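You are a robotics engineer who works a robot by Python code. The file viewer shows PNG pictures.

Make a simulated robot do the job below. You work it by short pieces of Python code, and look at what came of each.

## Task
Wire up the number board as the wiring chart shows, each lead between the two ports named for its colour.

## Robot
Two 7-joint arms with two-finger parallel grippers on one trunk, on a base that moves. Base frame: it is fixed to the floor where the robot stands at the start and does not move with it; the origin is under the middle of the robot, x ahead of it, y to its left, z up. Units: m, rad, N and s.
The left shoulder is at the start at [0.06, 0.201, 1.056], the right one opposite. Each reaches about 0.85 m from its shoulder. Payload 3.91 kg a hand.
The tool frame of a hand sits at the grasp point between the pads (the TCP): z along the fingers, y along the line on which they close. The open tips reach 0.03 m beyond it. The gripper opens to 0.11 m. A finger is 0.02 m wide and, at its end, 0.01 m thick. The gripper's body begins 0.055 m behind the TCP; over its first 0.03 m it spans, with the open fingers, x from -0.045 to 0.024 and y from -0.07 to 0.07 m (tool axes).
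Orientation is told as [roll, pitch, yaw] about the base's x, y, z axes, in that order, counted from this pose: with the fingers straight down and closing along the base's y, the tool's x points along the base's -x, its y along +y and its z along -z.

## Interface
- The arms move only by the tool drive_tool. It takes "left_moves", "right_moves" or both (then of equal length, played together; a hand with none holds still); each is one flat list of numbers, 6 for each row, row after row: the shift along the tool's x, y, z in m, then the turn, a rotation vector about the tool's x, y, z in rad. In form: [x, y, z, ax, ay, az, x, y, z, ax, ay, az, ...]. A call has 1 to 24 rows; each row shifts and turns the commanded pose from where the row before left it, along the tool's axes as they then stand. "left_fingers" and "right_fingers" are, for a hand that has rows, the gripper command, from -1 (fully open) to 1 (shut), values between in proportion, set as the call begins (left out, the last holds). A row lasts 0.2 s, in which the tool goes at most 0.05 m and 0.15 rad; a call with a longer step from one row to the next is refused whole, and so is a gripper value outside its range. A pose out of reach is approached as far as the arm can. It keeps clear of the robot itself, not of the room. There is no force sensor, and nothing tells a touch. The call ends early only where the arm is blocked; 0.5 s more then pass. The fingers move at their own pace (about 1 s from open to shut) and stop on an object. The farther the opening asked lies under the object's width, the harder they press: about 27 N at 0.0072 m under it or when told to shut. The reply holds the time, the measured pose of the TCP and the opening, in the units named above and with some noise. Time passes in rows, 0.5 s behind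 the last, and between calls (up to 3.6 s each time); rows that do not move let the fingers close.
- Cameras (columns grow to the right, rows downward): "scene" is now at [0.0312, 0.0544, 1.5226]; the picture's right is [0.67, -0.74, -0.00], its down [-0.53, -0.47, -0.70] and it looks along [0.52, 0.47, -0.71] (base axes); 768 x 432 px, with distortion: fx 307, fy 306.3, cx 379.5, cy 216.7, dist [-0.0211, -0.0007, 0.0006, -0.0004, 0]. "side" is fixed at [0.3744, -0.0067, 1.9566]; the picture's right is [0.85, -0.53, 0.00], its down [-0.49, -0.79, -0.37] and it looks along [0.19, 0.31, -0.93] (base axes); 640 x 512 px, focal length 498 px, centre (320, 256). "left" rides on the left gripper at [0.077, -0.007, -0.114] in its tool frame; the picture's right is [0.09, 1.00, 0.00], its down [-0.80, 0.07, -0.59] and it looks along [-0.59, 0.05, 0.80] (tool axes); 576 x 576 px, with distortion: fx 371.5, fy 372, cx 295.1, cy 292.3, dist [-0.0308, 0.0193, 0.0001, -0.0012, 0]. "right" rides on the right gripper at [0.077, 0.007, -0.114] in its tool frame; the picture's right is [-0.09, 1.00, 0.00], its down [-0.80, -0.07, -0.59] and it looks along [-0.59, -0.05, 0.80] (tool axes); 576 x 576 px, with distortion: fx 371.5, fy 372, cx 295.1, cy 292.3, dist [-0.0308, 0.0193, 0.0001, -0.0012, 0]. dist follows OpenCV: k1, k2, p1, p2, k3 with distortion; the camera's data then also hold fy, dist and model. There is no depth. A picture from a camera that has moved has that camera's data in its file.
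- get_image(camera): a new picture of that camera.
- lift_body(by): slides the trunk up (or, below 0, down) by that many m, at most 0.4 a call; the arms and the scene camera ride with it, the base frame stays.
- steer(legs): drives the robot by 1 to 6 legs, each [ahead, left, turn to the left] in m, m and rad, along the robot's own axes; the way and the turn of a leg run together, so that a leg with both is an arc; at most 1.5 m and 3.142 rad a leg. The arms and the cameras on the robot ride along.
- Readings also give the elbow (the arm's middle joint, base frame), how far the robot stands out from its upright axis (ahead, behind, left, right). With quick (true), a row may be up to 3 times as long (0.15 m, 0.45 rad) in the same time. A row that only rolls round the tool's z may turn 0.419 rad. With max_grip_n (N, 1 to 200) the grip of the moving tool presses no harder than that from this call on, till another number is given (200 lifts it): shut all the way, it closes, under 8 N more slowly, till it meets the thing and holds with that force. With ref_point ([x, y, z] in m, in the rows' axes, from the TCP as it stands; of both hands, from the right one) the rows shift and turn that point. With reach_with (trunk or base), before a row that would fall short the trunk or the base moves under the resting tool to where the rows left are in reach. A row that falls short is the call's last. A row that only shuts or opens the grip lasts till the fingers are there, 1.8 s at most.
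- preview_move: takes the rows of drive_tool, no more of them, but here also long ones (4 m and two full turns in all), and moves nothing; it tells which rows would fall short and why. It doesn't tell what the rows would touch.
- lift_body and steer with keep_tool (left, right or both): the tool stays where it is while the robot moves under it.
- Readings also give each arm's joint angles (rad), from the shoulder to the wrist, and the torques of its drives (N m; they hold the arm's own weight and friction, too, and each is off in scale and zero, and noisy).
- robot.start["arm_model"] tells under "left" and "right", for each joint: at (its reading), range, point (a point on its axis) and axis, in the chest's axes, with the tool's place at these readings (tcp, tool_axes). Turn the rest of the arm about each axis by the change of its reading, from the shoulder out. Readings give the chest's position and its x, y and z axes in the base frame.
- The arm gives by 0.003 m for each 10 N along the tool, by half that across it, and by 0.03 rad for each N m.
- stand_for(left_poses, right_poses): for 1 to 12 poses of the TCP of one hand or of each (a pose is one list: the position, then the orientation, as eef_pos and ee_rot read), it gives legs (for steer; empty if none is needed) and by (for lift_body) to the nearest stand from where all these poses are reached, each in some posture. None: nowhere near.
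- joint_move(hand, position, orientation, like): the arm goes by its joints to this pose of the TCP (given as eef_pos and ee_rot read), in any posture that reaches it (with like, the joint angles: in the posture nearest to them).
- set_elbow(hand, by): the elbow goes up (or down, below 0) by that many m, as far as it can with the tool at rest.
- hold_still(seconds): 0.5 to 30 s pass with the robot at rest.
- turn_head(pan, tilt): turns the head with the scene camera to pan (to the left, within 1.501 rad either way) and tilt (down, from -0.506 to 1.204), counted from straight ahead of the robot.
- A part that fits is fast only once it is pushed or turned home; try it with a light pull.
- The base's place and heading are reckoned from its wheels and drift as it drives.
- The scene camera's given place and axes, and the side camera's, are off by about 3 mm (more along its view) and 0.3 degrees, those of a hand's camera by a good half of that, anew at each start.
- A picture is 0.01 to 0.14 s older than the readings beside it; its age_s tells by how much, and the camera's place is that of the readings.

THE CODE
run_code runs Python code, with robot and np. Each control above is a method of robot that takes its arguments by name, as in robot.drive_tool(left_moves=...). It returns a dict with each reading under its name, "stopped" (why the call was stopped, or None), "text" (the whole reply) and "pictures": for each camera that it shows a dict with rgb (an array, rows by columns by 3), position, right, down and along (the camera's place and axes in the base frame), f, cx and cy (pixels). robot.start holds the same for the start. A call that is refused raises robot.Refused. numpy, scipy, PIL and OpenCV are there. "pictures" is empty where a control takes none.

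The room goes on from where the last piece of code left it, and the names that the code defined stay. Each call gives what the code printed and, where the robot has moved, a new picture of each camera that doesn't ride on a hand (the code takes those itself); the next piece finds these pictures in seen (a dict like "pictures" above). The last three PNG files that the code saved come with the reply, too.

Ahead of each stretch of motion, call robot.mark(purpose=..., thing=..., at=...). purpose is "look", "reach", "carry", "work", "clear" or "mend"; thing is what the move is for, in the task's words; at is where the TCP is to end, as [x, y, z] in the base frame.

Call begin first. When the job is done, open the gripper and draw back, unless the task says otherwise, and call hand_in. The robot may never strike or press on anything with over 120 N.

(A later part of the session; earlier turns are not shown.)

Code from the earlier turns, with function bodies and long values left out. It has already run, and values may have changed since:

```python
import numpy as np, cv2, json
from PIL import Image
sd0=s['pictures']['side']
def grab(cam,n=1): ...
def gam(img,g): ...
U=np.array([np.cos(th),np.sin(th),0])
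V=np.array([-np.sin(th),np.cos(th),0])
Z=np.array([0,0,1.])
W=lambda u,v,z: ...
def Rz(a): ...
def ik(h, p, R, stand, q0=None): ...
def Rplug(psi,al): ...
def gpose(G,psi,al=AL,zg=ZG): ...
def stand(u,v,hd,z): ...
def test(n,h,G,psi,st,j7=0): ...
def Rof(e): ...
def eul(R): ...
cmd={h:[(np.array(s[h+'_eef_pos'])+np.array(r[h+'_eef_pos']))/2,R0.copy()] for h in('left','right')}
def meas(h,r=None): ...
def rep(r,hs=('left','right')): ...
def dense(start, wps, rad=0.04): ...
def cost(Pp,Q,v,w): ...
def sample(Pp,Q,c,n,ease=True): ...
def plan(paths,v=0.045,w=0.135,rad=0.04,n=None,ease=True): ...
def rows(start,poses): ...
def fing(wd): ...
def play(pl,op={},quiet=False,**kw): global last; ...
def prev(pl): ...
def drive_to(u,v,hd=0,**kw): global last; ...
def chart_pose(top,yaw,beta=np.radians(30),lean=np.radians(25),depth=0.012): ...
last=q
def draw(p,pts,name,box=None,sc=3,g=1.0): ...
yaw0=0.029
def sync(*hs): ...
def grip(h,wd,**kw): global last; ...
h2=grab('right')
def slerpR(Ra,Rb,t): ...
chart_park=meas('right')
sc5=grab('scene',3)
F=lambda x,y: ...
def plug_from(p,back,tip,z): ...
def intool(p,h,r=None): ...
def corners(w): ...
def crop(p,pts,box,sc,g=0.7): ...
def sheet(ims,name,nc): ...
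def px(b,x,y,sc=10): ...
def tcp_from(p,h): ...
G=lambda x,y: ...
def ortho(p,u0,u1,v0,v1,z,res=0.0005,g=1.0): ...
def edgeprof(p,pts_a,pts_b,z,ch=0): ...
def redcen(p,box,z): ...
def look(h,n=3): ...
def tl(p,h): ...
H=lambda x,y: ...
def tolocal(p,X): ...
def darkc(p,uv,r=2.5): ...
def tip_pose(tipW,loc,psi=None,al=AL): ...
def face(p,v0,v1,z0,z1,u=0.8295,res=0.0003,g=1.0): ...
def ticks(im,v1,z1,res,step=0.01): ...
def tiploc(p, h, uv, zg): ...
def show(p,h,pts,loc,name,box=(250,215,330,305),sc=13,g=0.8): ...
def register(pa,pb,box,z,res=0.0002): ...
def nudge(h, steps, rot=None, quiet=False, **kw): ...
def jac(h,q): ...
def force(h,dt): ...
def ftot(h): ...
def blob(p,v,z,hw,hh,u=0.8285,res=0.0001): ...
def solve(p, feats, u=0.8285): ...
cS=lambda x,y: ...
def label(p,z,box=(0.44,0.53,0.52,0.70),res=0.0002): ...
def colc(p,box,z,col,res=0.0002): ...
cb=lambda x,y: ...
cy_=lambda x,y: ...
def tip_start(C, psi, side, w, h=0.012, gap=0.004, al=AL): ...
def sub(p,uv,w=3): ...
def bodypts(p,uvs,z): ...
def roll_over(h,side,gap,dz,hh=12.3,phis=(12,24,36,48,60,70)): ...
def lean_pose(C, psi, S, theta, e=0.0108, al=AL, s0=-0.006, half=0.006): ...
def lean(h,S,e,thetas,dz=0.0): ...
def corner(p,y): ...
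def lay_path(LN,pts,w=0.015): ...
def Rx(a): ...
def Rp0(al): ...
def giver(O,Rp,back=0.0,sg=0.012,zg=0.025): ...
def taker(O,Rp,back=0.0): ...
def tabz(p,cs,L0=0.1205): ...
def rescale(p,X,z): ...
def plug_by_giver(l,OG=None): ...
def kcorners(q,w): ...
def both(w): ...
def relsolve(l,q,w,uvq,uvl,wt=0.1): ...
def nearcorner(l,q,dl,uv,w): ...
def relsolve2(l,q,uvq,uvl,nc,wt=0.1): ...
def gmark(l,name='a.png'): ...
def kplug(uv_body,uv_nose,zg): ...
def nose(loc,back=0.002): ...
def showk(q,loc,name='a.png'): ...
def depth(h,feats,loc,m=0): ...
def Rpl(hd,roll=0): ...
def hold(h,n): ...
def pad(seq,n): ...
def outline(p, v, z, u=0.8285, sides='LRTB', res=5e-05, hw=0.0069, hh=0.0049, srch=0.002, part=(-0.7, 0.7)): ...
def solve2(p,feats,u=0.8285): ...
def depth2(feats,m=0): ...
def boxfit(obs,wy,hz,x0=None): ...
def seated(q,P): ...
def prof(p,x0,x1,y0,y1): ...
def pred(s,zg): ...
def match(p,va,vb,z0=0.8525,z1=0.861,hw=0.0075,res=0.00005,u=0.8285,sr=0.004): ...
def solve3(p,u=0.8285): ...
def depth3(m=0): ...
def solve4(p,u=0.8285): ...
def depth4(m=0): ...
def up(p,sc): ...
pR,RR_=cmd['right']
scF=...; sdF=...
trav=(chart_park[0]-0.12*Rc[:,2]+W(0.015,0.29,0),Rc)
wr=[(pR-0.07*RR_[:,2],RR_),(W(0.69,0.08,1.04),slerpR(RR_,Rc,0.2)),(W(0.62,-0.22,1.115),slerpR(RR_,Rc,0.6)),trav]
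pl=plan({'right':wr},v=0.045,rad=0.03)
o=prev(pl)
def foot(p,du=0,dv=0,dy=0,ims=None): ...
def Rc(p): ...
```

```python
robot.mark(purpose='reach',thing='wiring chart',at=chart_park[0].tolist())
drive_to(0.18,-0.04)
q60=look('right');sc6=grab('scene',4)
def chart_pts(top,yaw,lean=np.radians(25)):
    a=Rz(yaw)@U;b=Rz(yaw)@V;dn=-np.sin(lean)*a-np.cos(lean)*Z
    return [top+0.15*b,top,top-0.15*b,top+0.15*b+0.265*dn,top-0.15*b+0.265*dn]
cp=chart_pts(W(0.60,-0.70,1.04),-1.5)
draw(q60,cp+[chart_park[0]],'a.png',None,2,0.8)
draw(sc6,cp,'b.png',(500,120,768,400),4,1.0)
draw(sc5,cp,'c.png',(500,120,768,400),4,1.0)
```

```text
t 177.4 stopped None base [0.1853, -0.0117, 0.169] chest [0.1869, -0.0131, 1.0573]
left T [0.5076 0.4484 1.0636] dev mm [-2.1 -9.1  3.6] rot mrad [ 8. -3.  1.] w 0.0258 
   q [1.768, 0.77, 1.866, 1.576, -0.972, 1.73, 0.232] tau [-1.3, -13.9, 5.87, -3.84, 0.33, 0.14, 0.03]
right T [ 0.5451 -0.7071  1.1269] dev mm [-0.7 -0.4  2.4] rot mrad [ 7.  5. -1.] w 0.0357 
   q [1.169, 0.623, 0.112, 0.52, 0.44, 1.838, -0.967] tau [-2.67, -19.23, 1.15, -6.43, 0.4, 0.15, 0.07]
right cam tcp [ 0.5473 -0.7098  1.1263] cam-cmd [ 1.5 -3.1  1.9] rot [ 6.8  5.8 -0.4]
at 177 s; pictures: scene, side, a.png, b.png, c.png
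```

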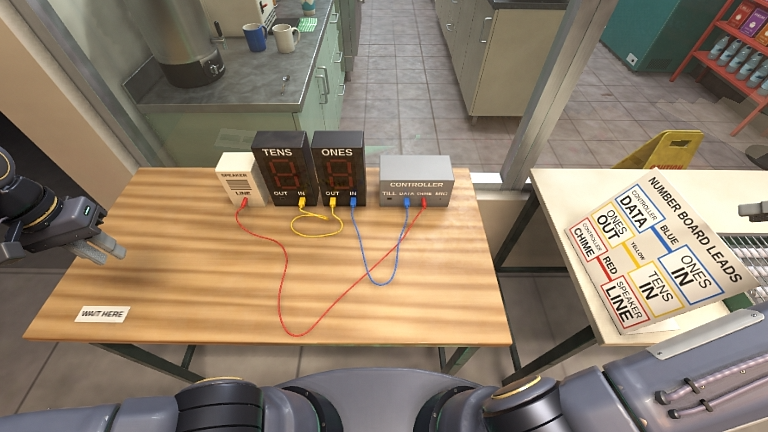

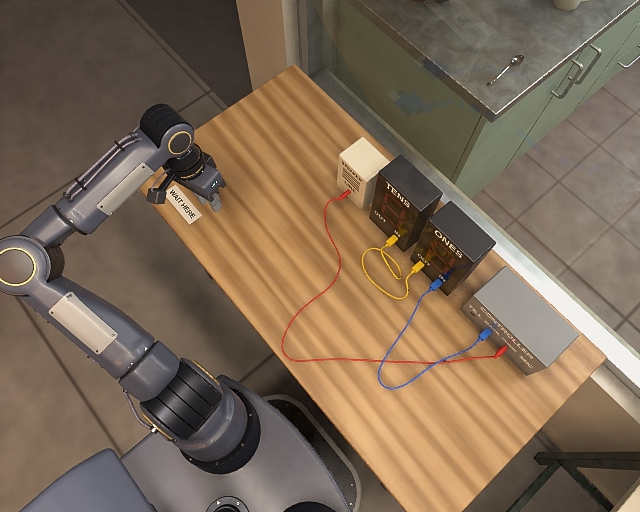

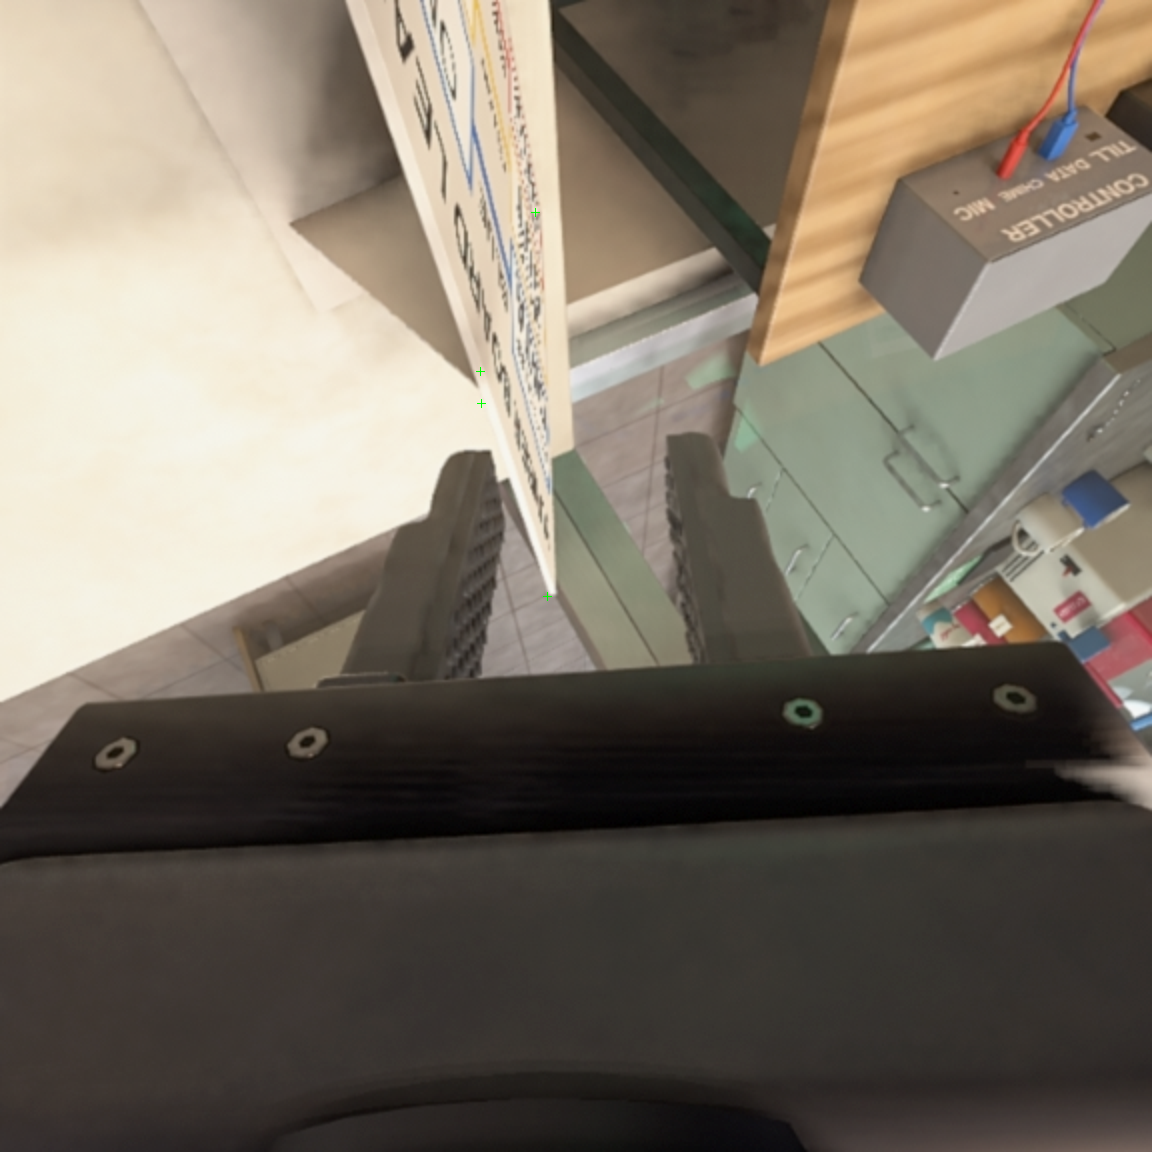

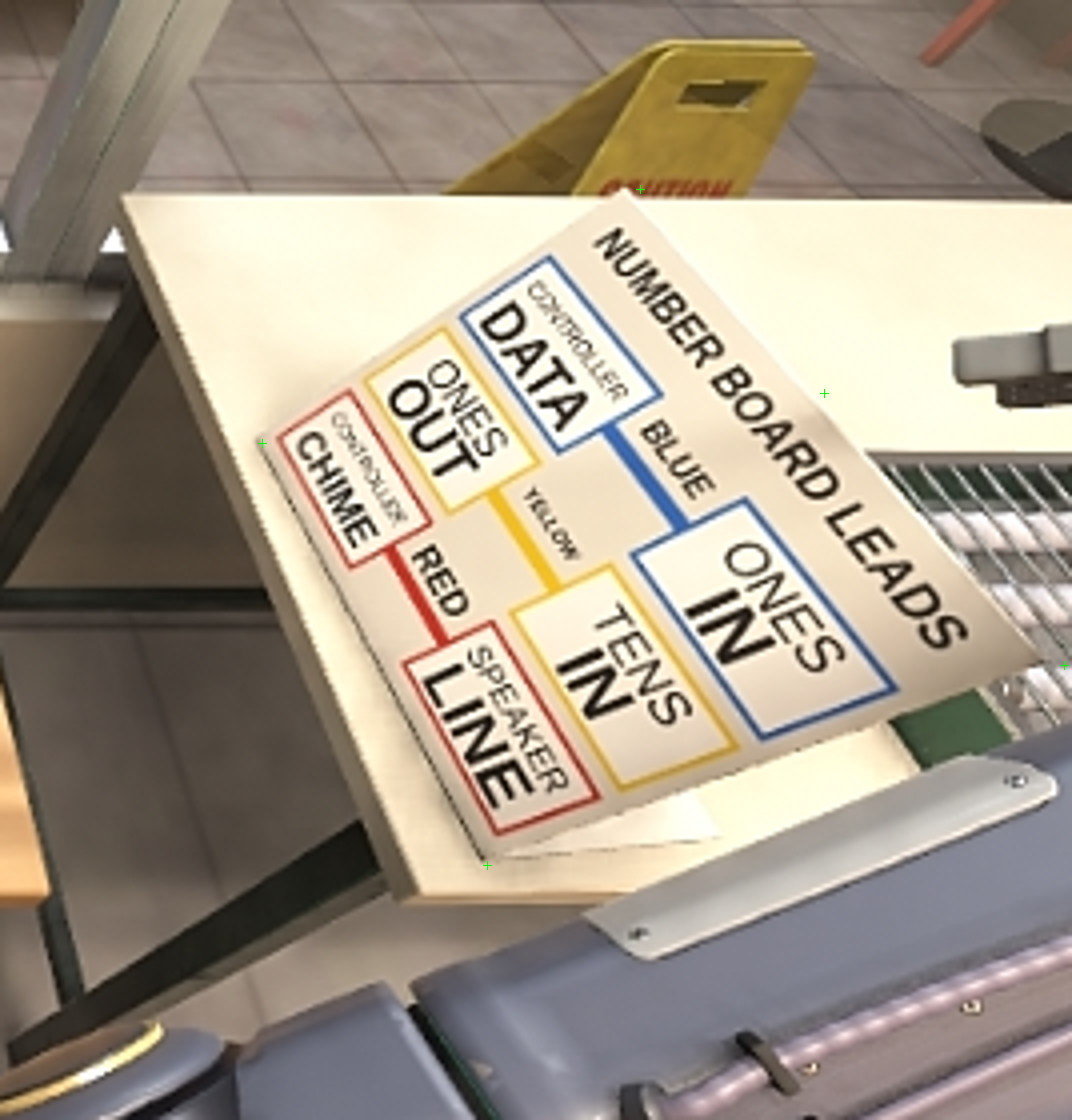

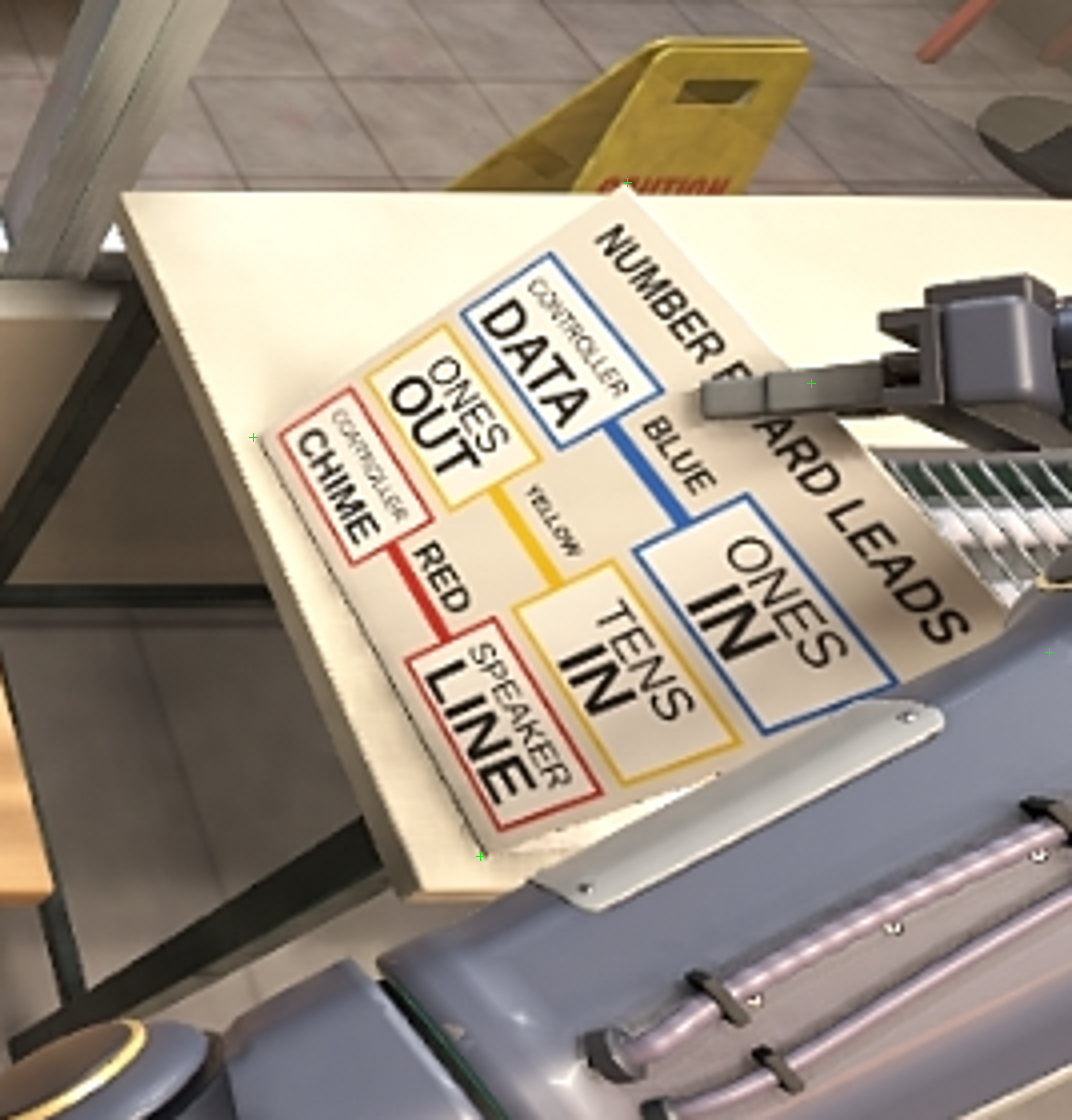

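```python
cmd['right']=[q60['tcp'],q60['R']]
gp=chart_pose(W(0.60,-0.699,1.04),-1.5)
pl=plan({'right':[(gp[0]-0.07*gp[1][:,2],gp[1]),gp]},v=0.025,rad=0.025)
o=prev(pl)
if 'every row' in o['text']:
    play(pl,op={'right':0.05})
    q61=look('right')
    cpt=[q61['tcp']+q61['R']@np.array([t*np.cos(np.radians(30)),0,-0.012*np.cos(np.radians(30))-t*np.sin(np.radians(30))]) for t in (-0.05,0,0.02,0.04,0.06)]
    sheet([crop(q61,cpt,(140,0,440,360),2.6,0.9),crop(tl(h2,'right'),[np.array([t*0.866,0,-0.0104-t*0.5]) for t in (-0.05,0,0.02,0.04,0.06)],(140,0,440,360),2.6,0.9)],'a.png',2)
```

```text
6 rows: every row is in reach
t 178.9 stopped None base [0.1853, -0.0116, 0.169] chest [0.1869, -0.0129, 1.0573]
right T [ 0.5977 -0.6893  1.0295] dev mm [-1.9  4.7  0.4] rot mrad [-1. -4.  3.] w 0.0499 
   q [1.101, 0.672, 0.106, 0.764, 0.414, 1.534, -1.044] tau [-3.31, -20.06, 1.67, -6.12, 0.43, 0.18, 0.06]
right cam tcp [ 0.5997 -0.6914  1.0298] cam-cmd [0.  2.6 0.7] rot [-0.5 -4.1  2.7]
at 179 s; pictures: scene, side, a.png
```

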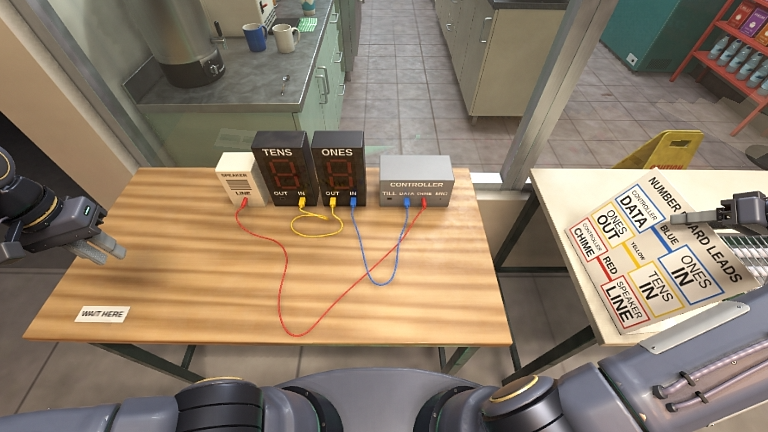

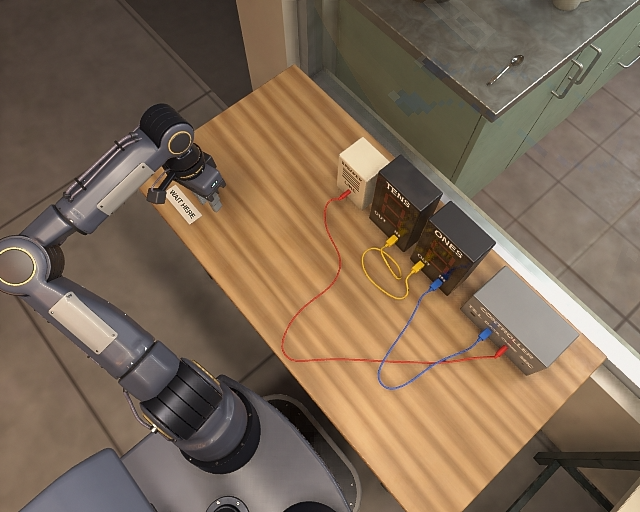

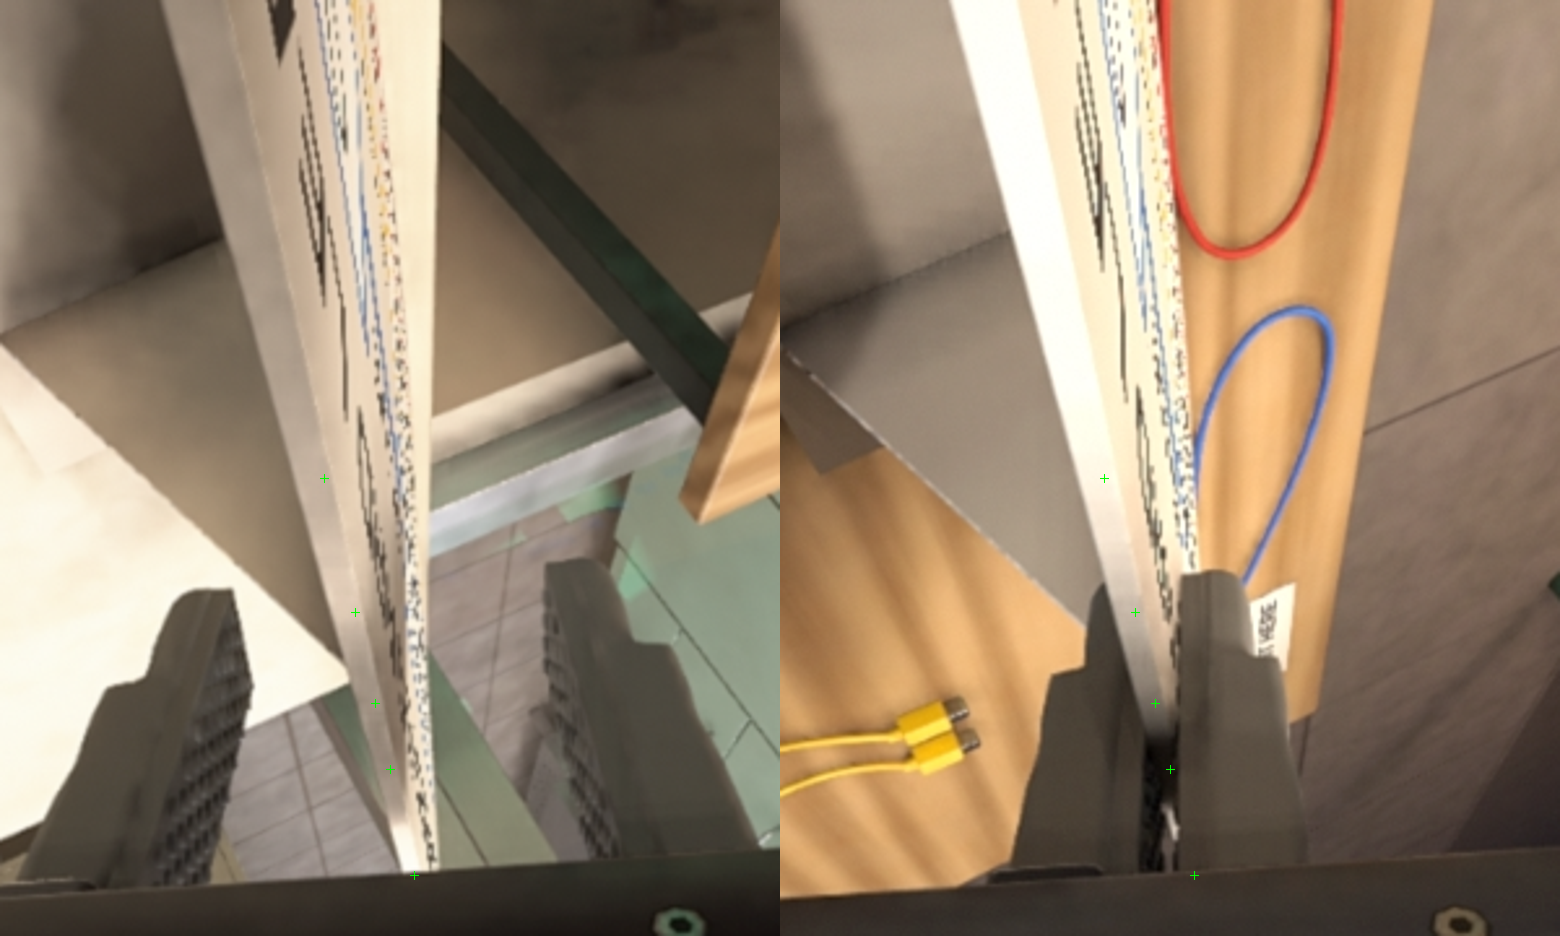

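```python
grip('right',0.0)
topF=W(0.6644,0.156,1.0415);yawF=0.04
wr=[chart_pose(W(0.60,-0.693,1.075),-1.5),chart_pose(W(0.60,-0.64,1.092),-1.45),chart_pose(W(0.618,-0.40,1.10),-0.95),chart_pose(W(0.635,-0.07,1.10),-0.28),chart_pose(topF+W(-0.005,-0.02,0.045),yawF-0.03),chart_pose(topF+0.022*Z,yawF)]
pl=plan({'right':wr},v=0.046,w=0.12,rad=0.03)
o=prev(pl)
if 'every row' in o['text'] and 0.0015<last['right_grip_width']<0.0035:
    robot.mark(purpose='carry',thing='wiring chart',at=chart_pose(topF,yawF)[0].tolist())
    play(pl)
    sdG=grab('side',4);scG=grab('scene',4);q62=look('right');l41=look('left')
    foot(sdG).save('a.png')
    Image.fromarray(gam(q62['rgb'],0.8)).resize((1152,1152),Image.LANCZOS).save('b.png')
    up(scG,2).save('c.png')
```

```text
t 180.7 stopped None base [0.1853, -0.0117, 0.169] chest [0.1868, -0.0129, 1.0574]
right T [ 0.5978 -0.6905  1.0309] dev mm [-1.8  3.4  1.8] rot mrad [-1. -4.  3.] w 0.0026 
   q [1.101, 0.672, 0.106, 0.764, 0.414, 1.536, -1.042] tau [-3.41, -18.66, 1.68, -5.54, 0.35, 0.08, 0.04]
21 rows: every row is in reach
t 186.1 stopped None base [0.1853, -0.0116, 0.169] chest [0.1844, -0.0112, 1.0568]
right T [0.6596 0.1605 1.0539] dev mm [0.2 4.7 1.3] rot mrad [-4.  0.  1.] w 0.0026 
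   q [-0.419, 1.169, 0.513, 0.771, -0.073, 1.452, -0.716] tau [-6.41, -19.12, 3.86, -5.69, 0.61, 0.06, 0.05]
right cam tcp [0.66   0.1627 1.0528] cam-cmd [0.7 6.9 0.2] rot [-3.1 -0.1  1. ]
left cam tcp [0.5087 0.4503 1.0636] cam-cmd [-0.9 -7.2  3.6] rot [ 7.9 -1.4  3.1]
at 186 s; pictures: scene, side, a.png, b.png, c.png
```

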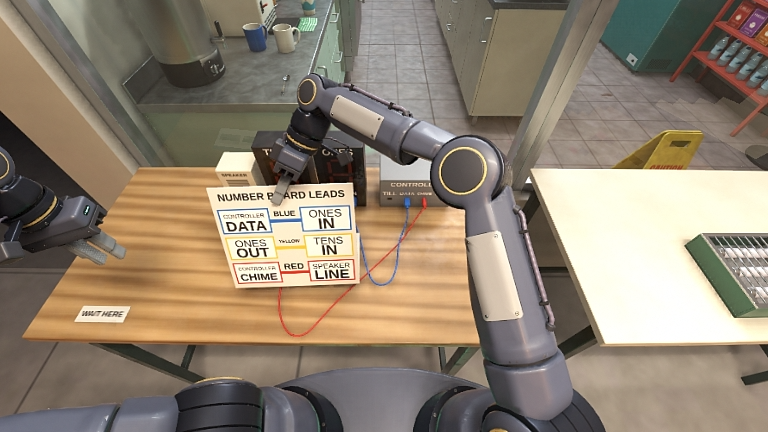

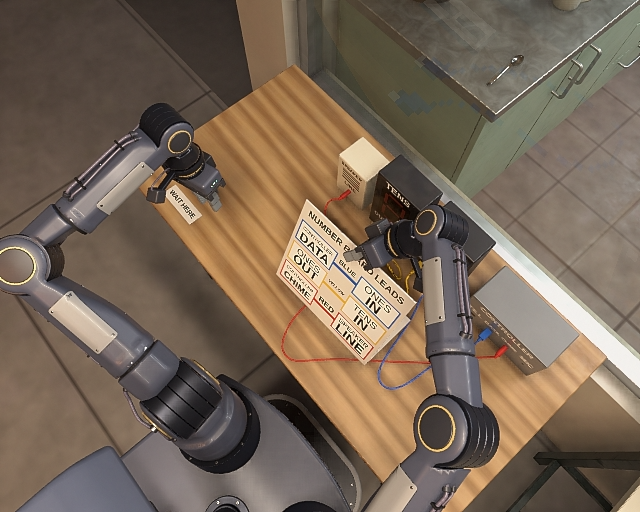

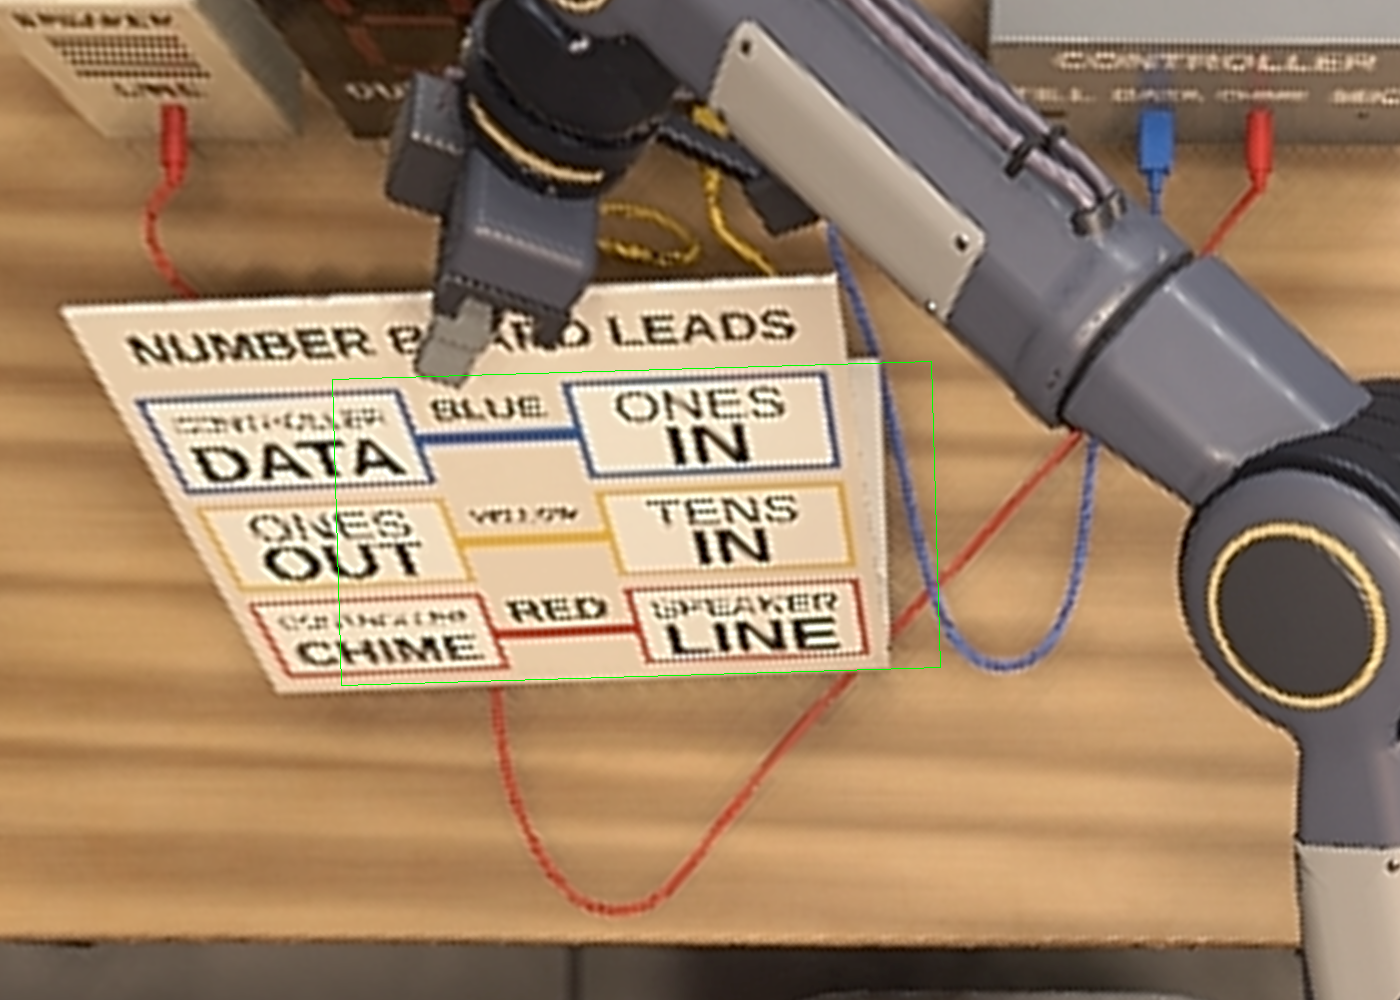

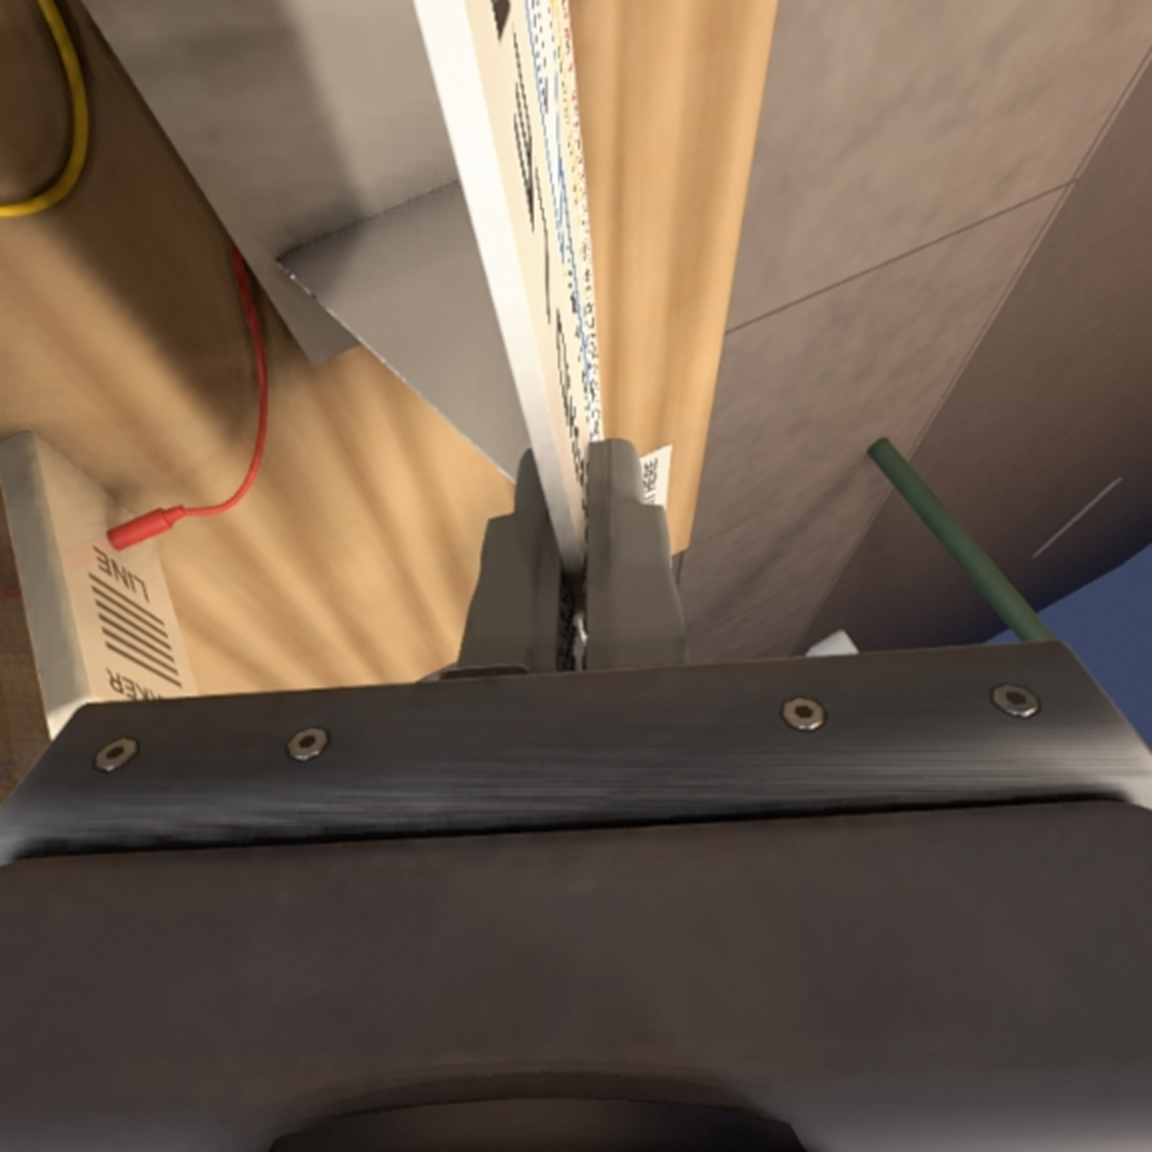

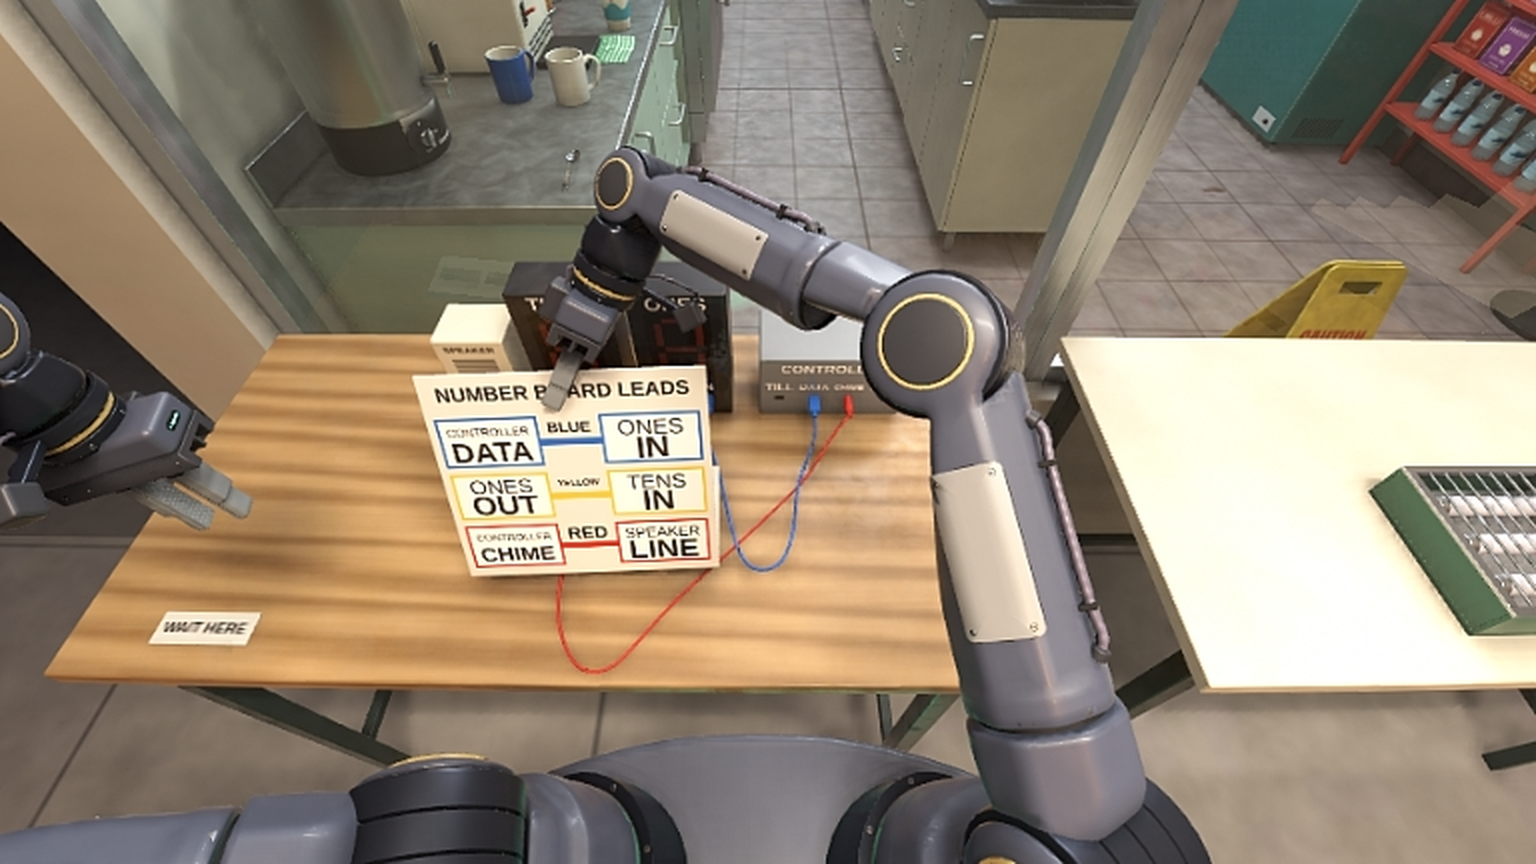

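```python
nudge('right',[(-4,-0.5,-5),(-2,-0.5,-7),(0,0,-5),(0,0,-2.5)])
sdH=grab('side',4);q63=look('right')
foot(sdH).save('a.png')
Image.fromarray(gam(q63['rgb'],0.7)).resize((1152,1152),Image.LANCZOS).save('b.png')
```

```text
t 187.1 stopped None base [0.1853, -0.0116, 0.169] chest [0.1844, -0.0112, 1.0568]
right T [0.6519 0.1589 1.0346] dev mm [-1.4  4.1  1.5] rot mrad [-4.  1.  1.] w 0.0026 
   q [-0.394, 1.159, 0.511, 0.86, -0.073, 1.382, -0.73] tau [-5.95, -17.48, 4.05, -4.97, 0.51, 0.07, 0.05]
dtau [ 0.46  1.64  0.19  0.72 -0.1   0.01  0.  ] F~ [-0.6  0.9 -2.1]
right cam tcp [0.6536 0.1603 1.0347] cam-cmd [0.2 5.5 1.5] rot [-2.9 -0.4  0.1]
at 187 s; pictures: scene, side, a.png, b.png
```

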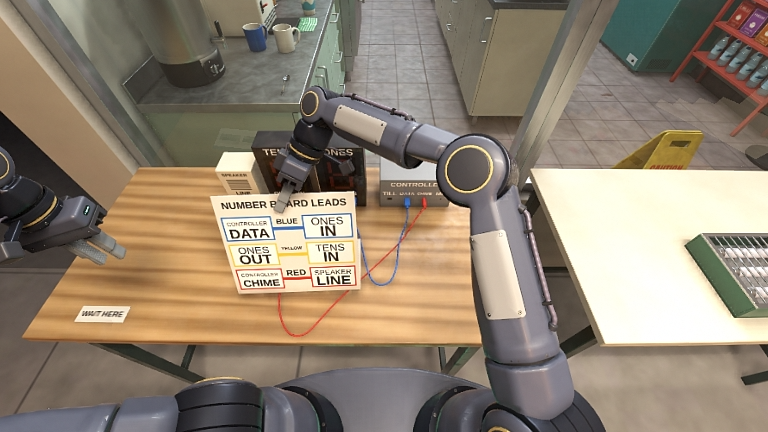

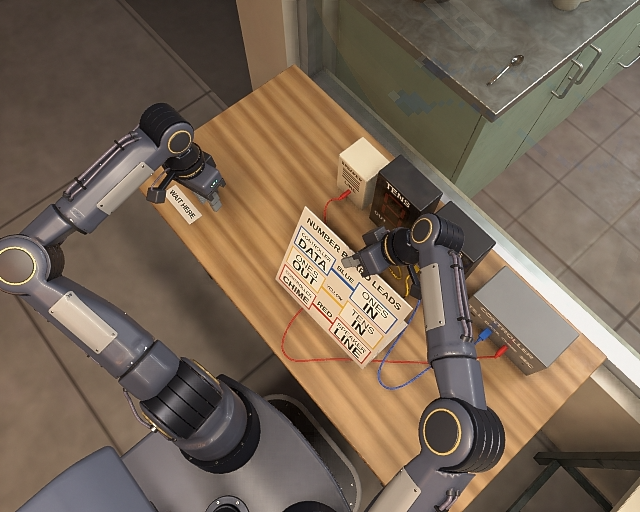

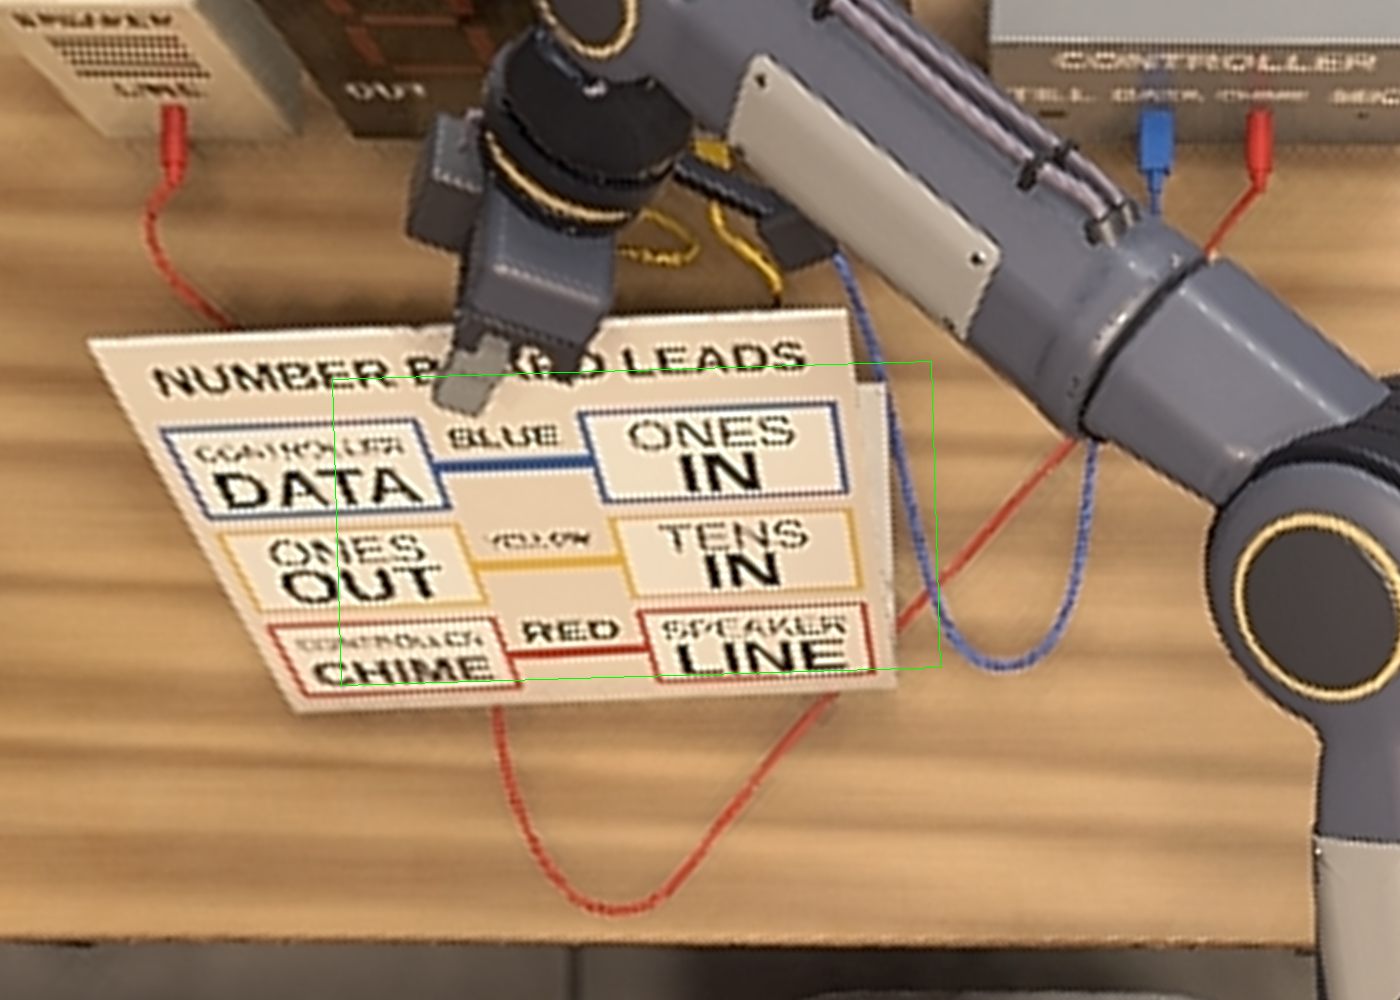

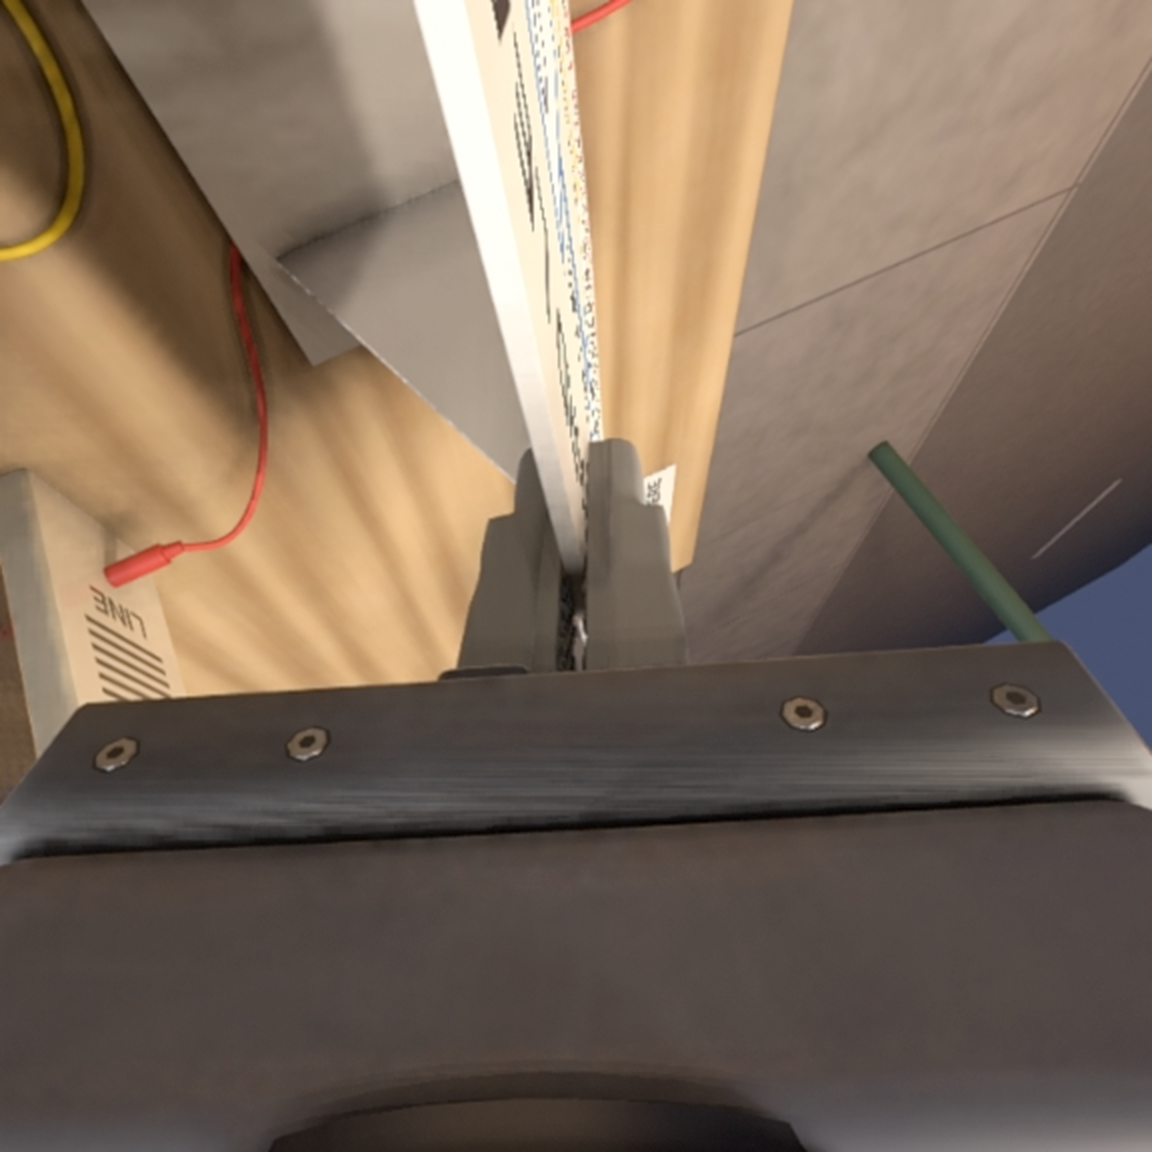

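```python
pR,RR_=cmd['right']
robot.mark(purpose='clear',thing='wiring chart',at=(pR-0.085*RR_[:,2]).tolist())
nudge('right',[(0,0,-1.2),(0,0,0),(0,0,0),(0,0,0),(0,0,0)],op={'right':0.05})
sdI=grab('side',4);q64=look('right')
foot(sdI).save('a.png')
Image.fromarray(gam(q64['rgb'],0.7)).resize((1152,1152),Image.LANCZOS).save('b.png')
```

```text
t 188.2 stopped None base [0.1853, -0.0116, 0.169] chest [0.1844, -0.0112, 1.0568]
right T [0.6521 0.16   1.032 ] dev mm [-1.2  5.2  0.1] rot mrad [-3.  1.  0.] w 0.0495 
   q [-0.394, 1.162, 0.511, 0.859, -0.073, 1.382, -0.73] tau [-6.13, -18.36, 3.92, -4.94, 0.44, -0.08, 0.07]
dtau [-0.18 -0.88 -0.13  0.03 -0.07 -0.15  0.02] F~ [ 0.6 -0.1  0.5]
right cam tcp [0.6528 0.1614 1.0332] cam-cmd [-0.6  6.6  1.3] rot [-4.1  2.7 -0.9]
at 188 s; pictures: scene, side, a.png, b.png
```

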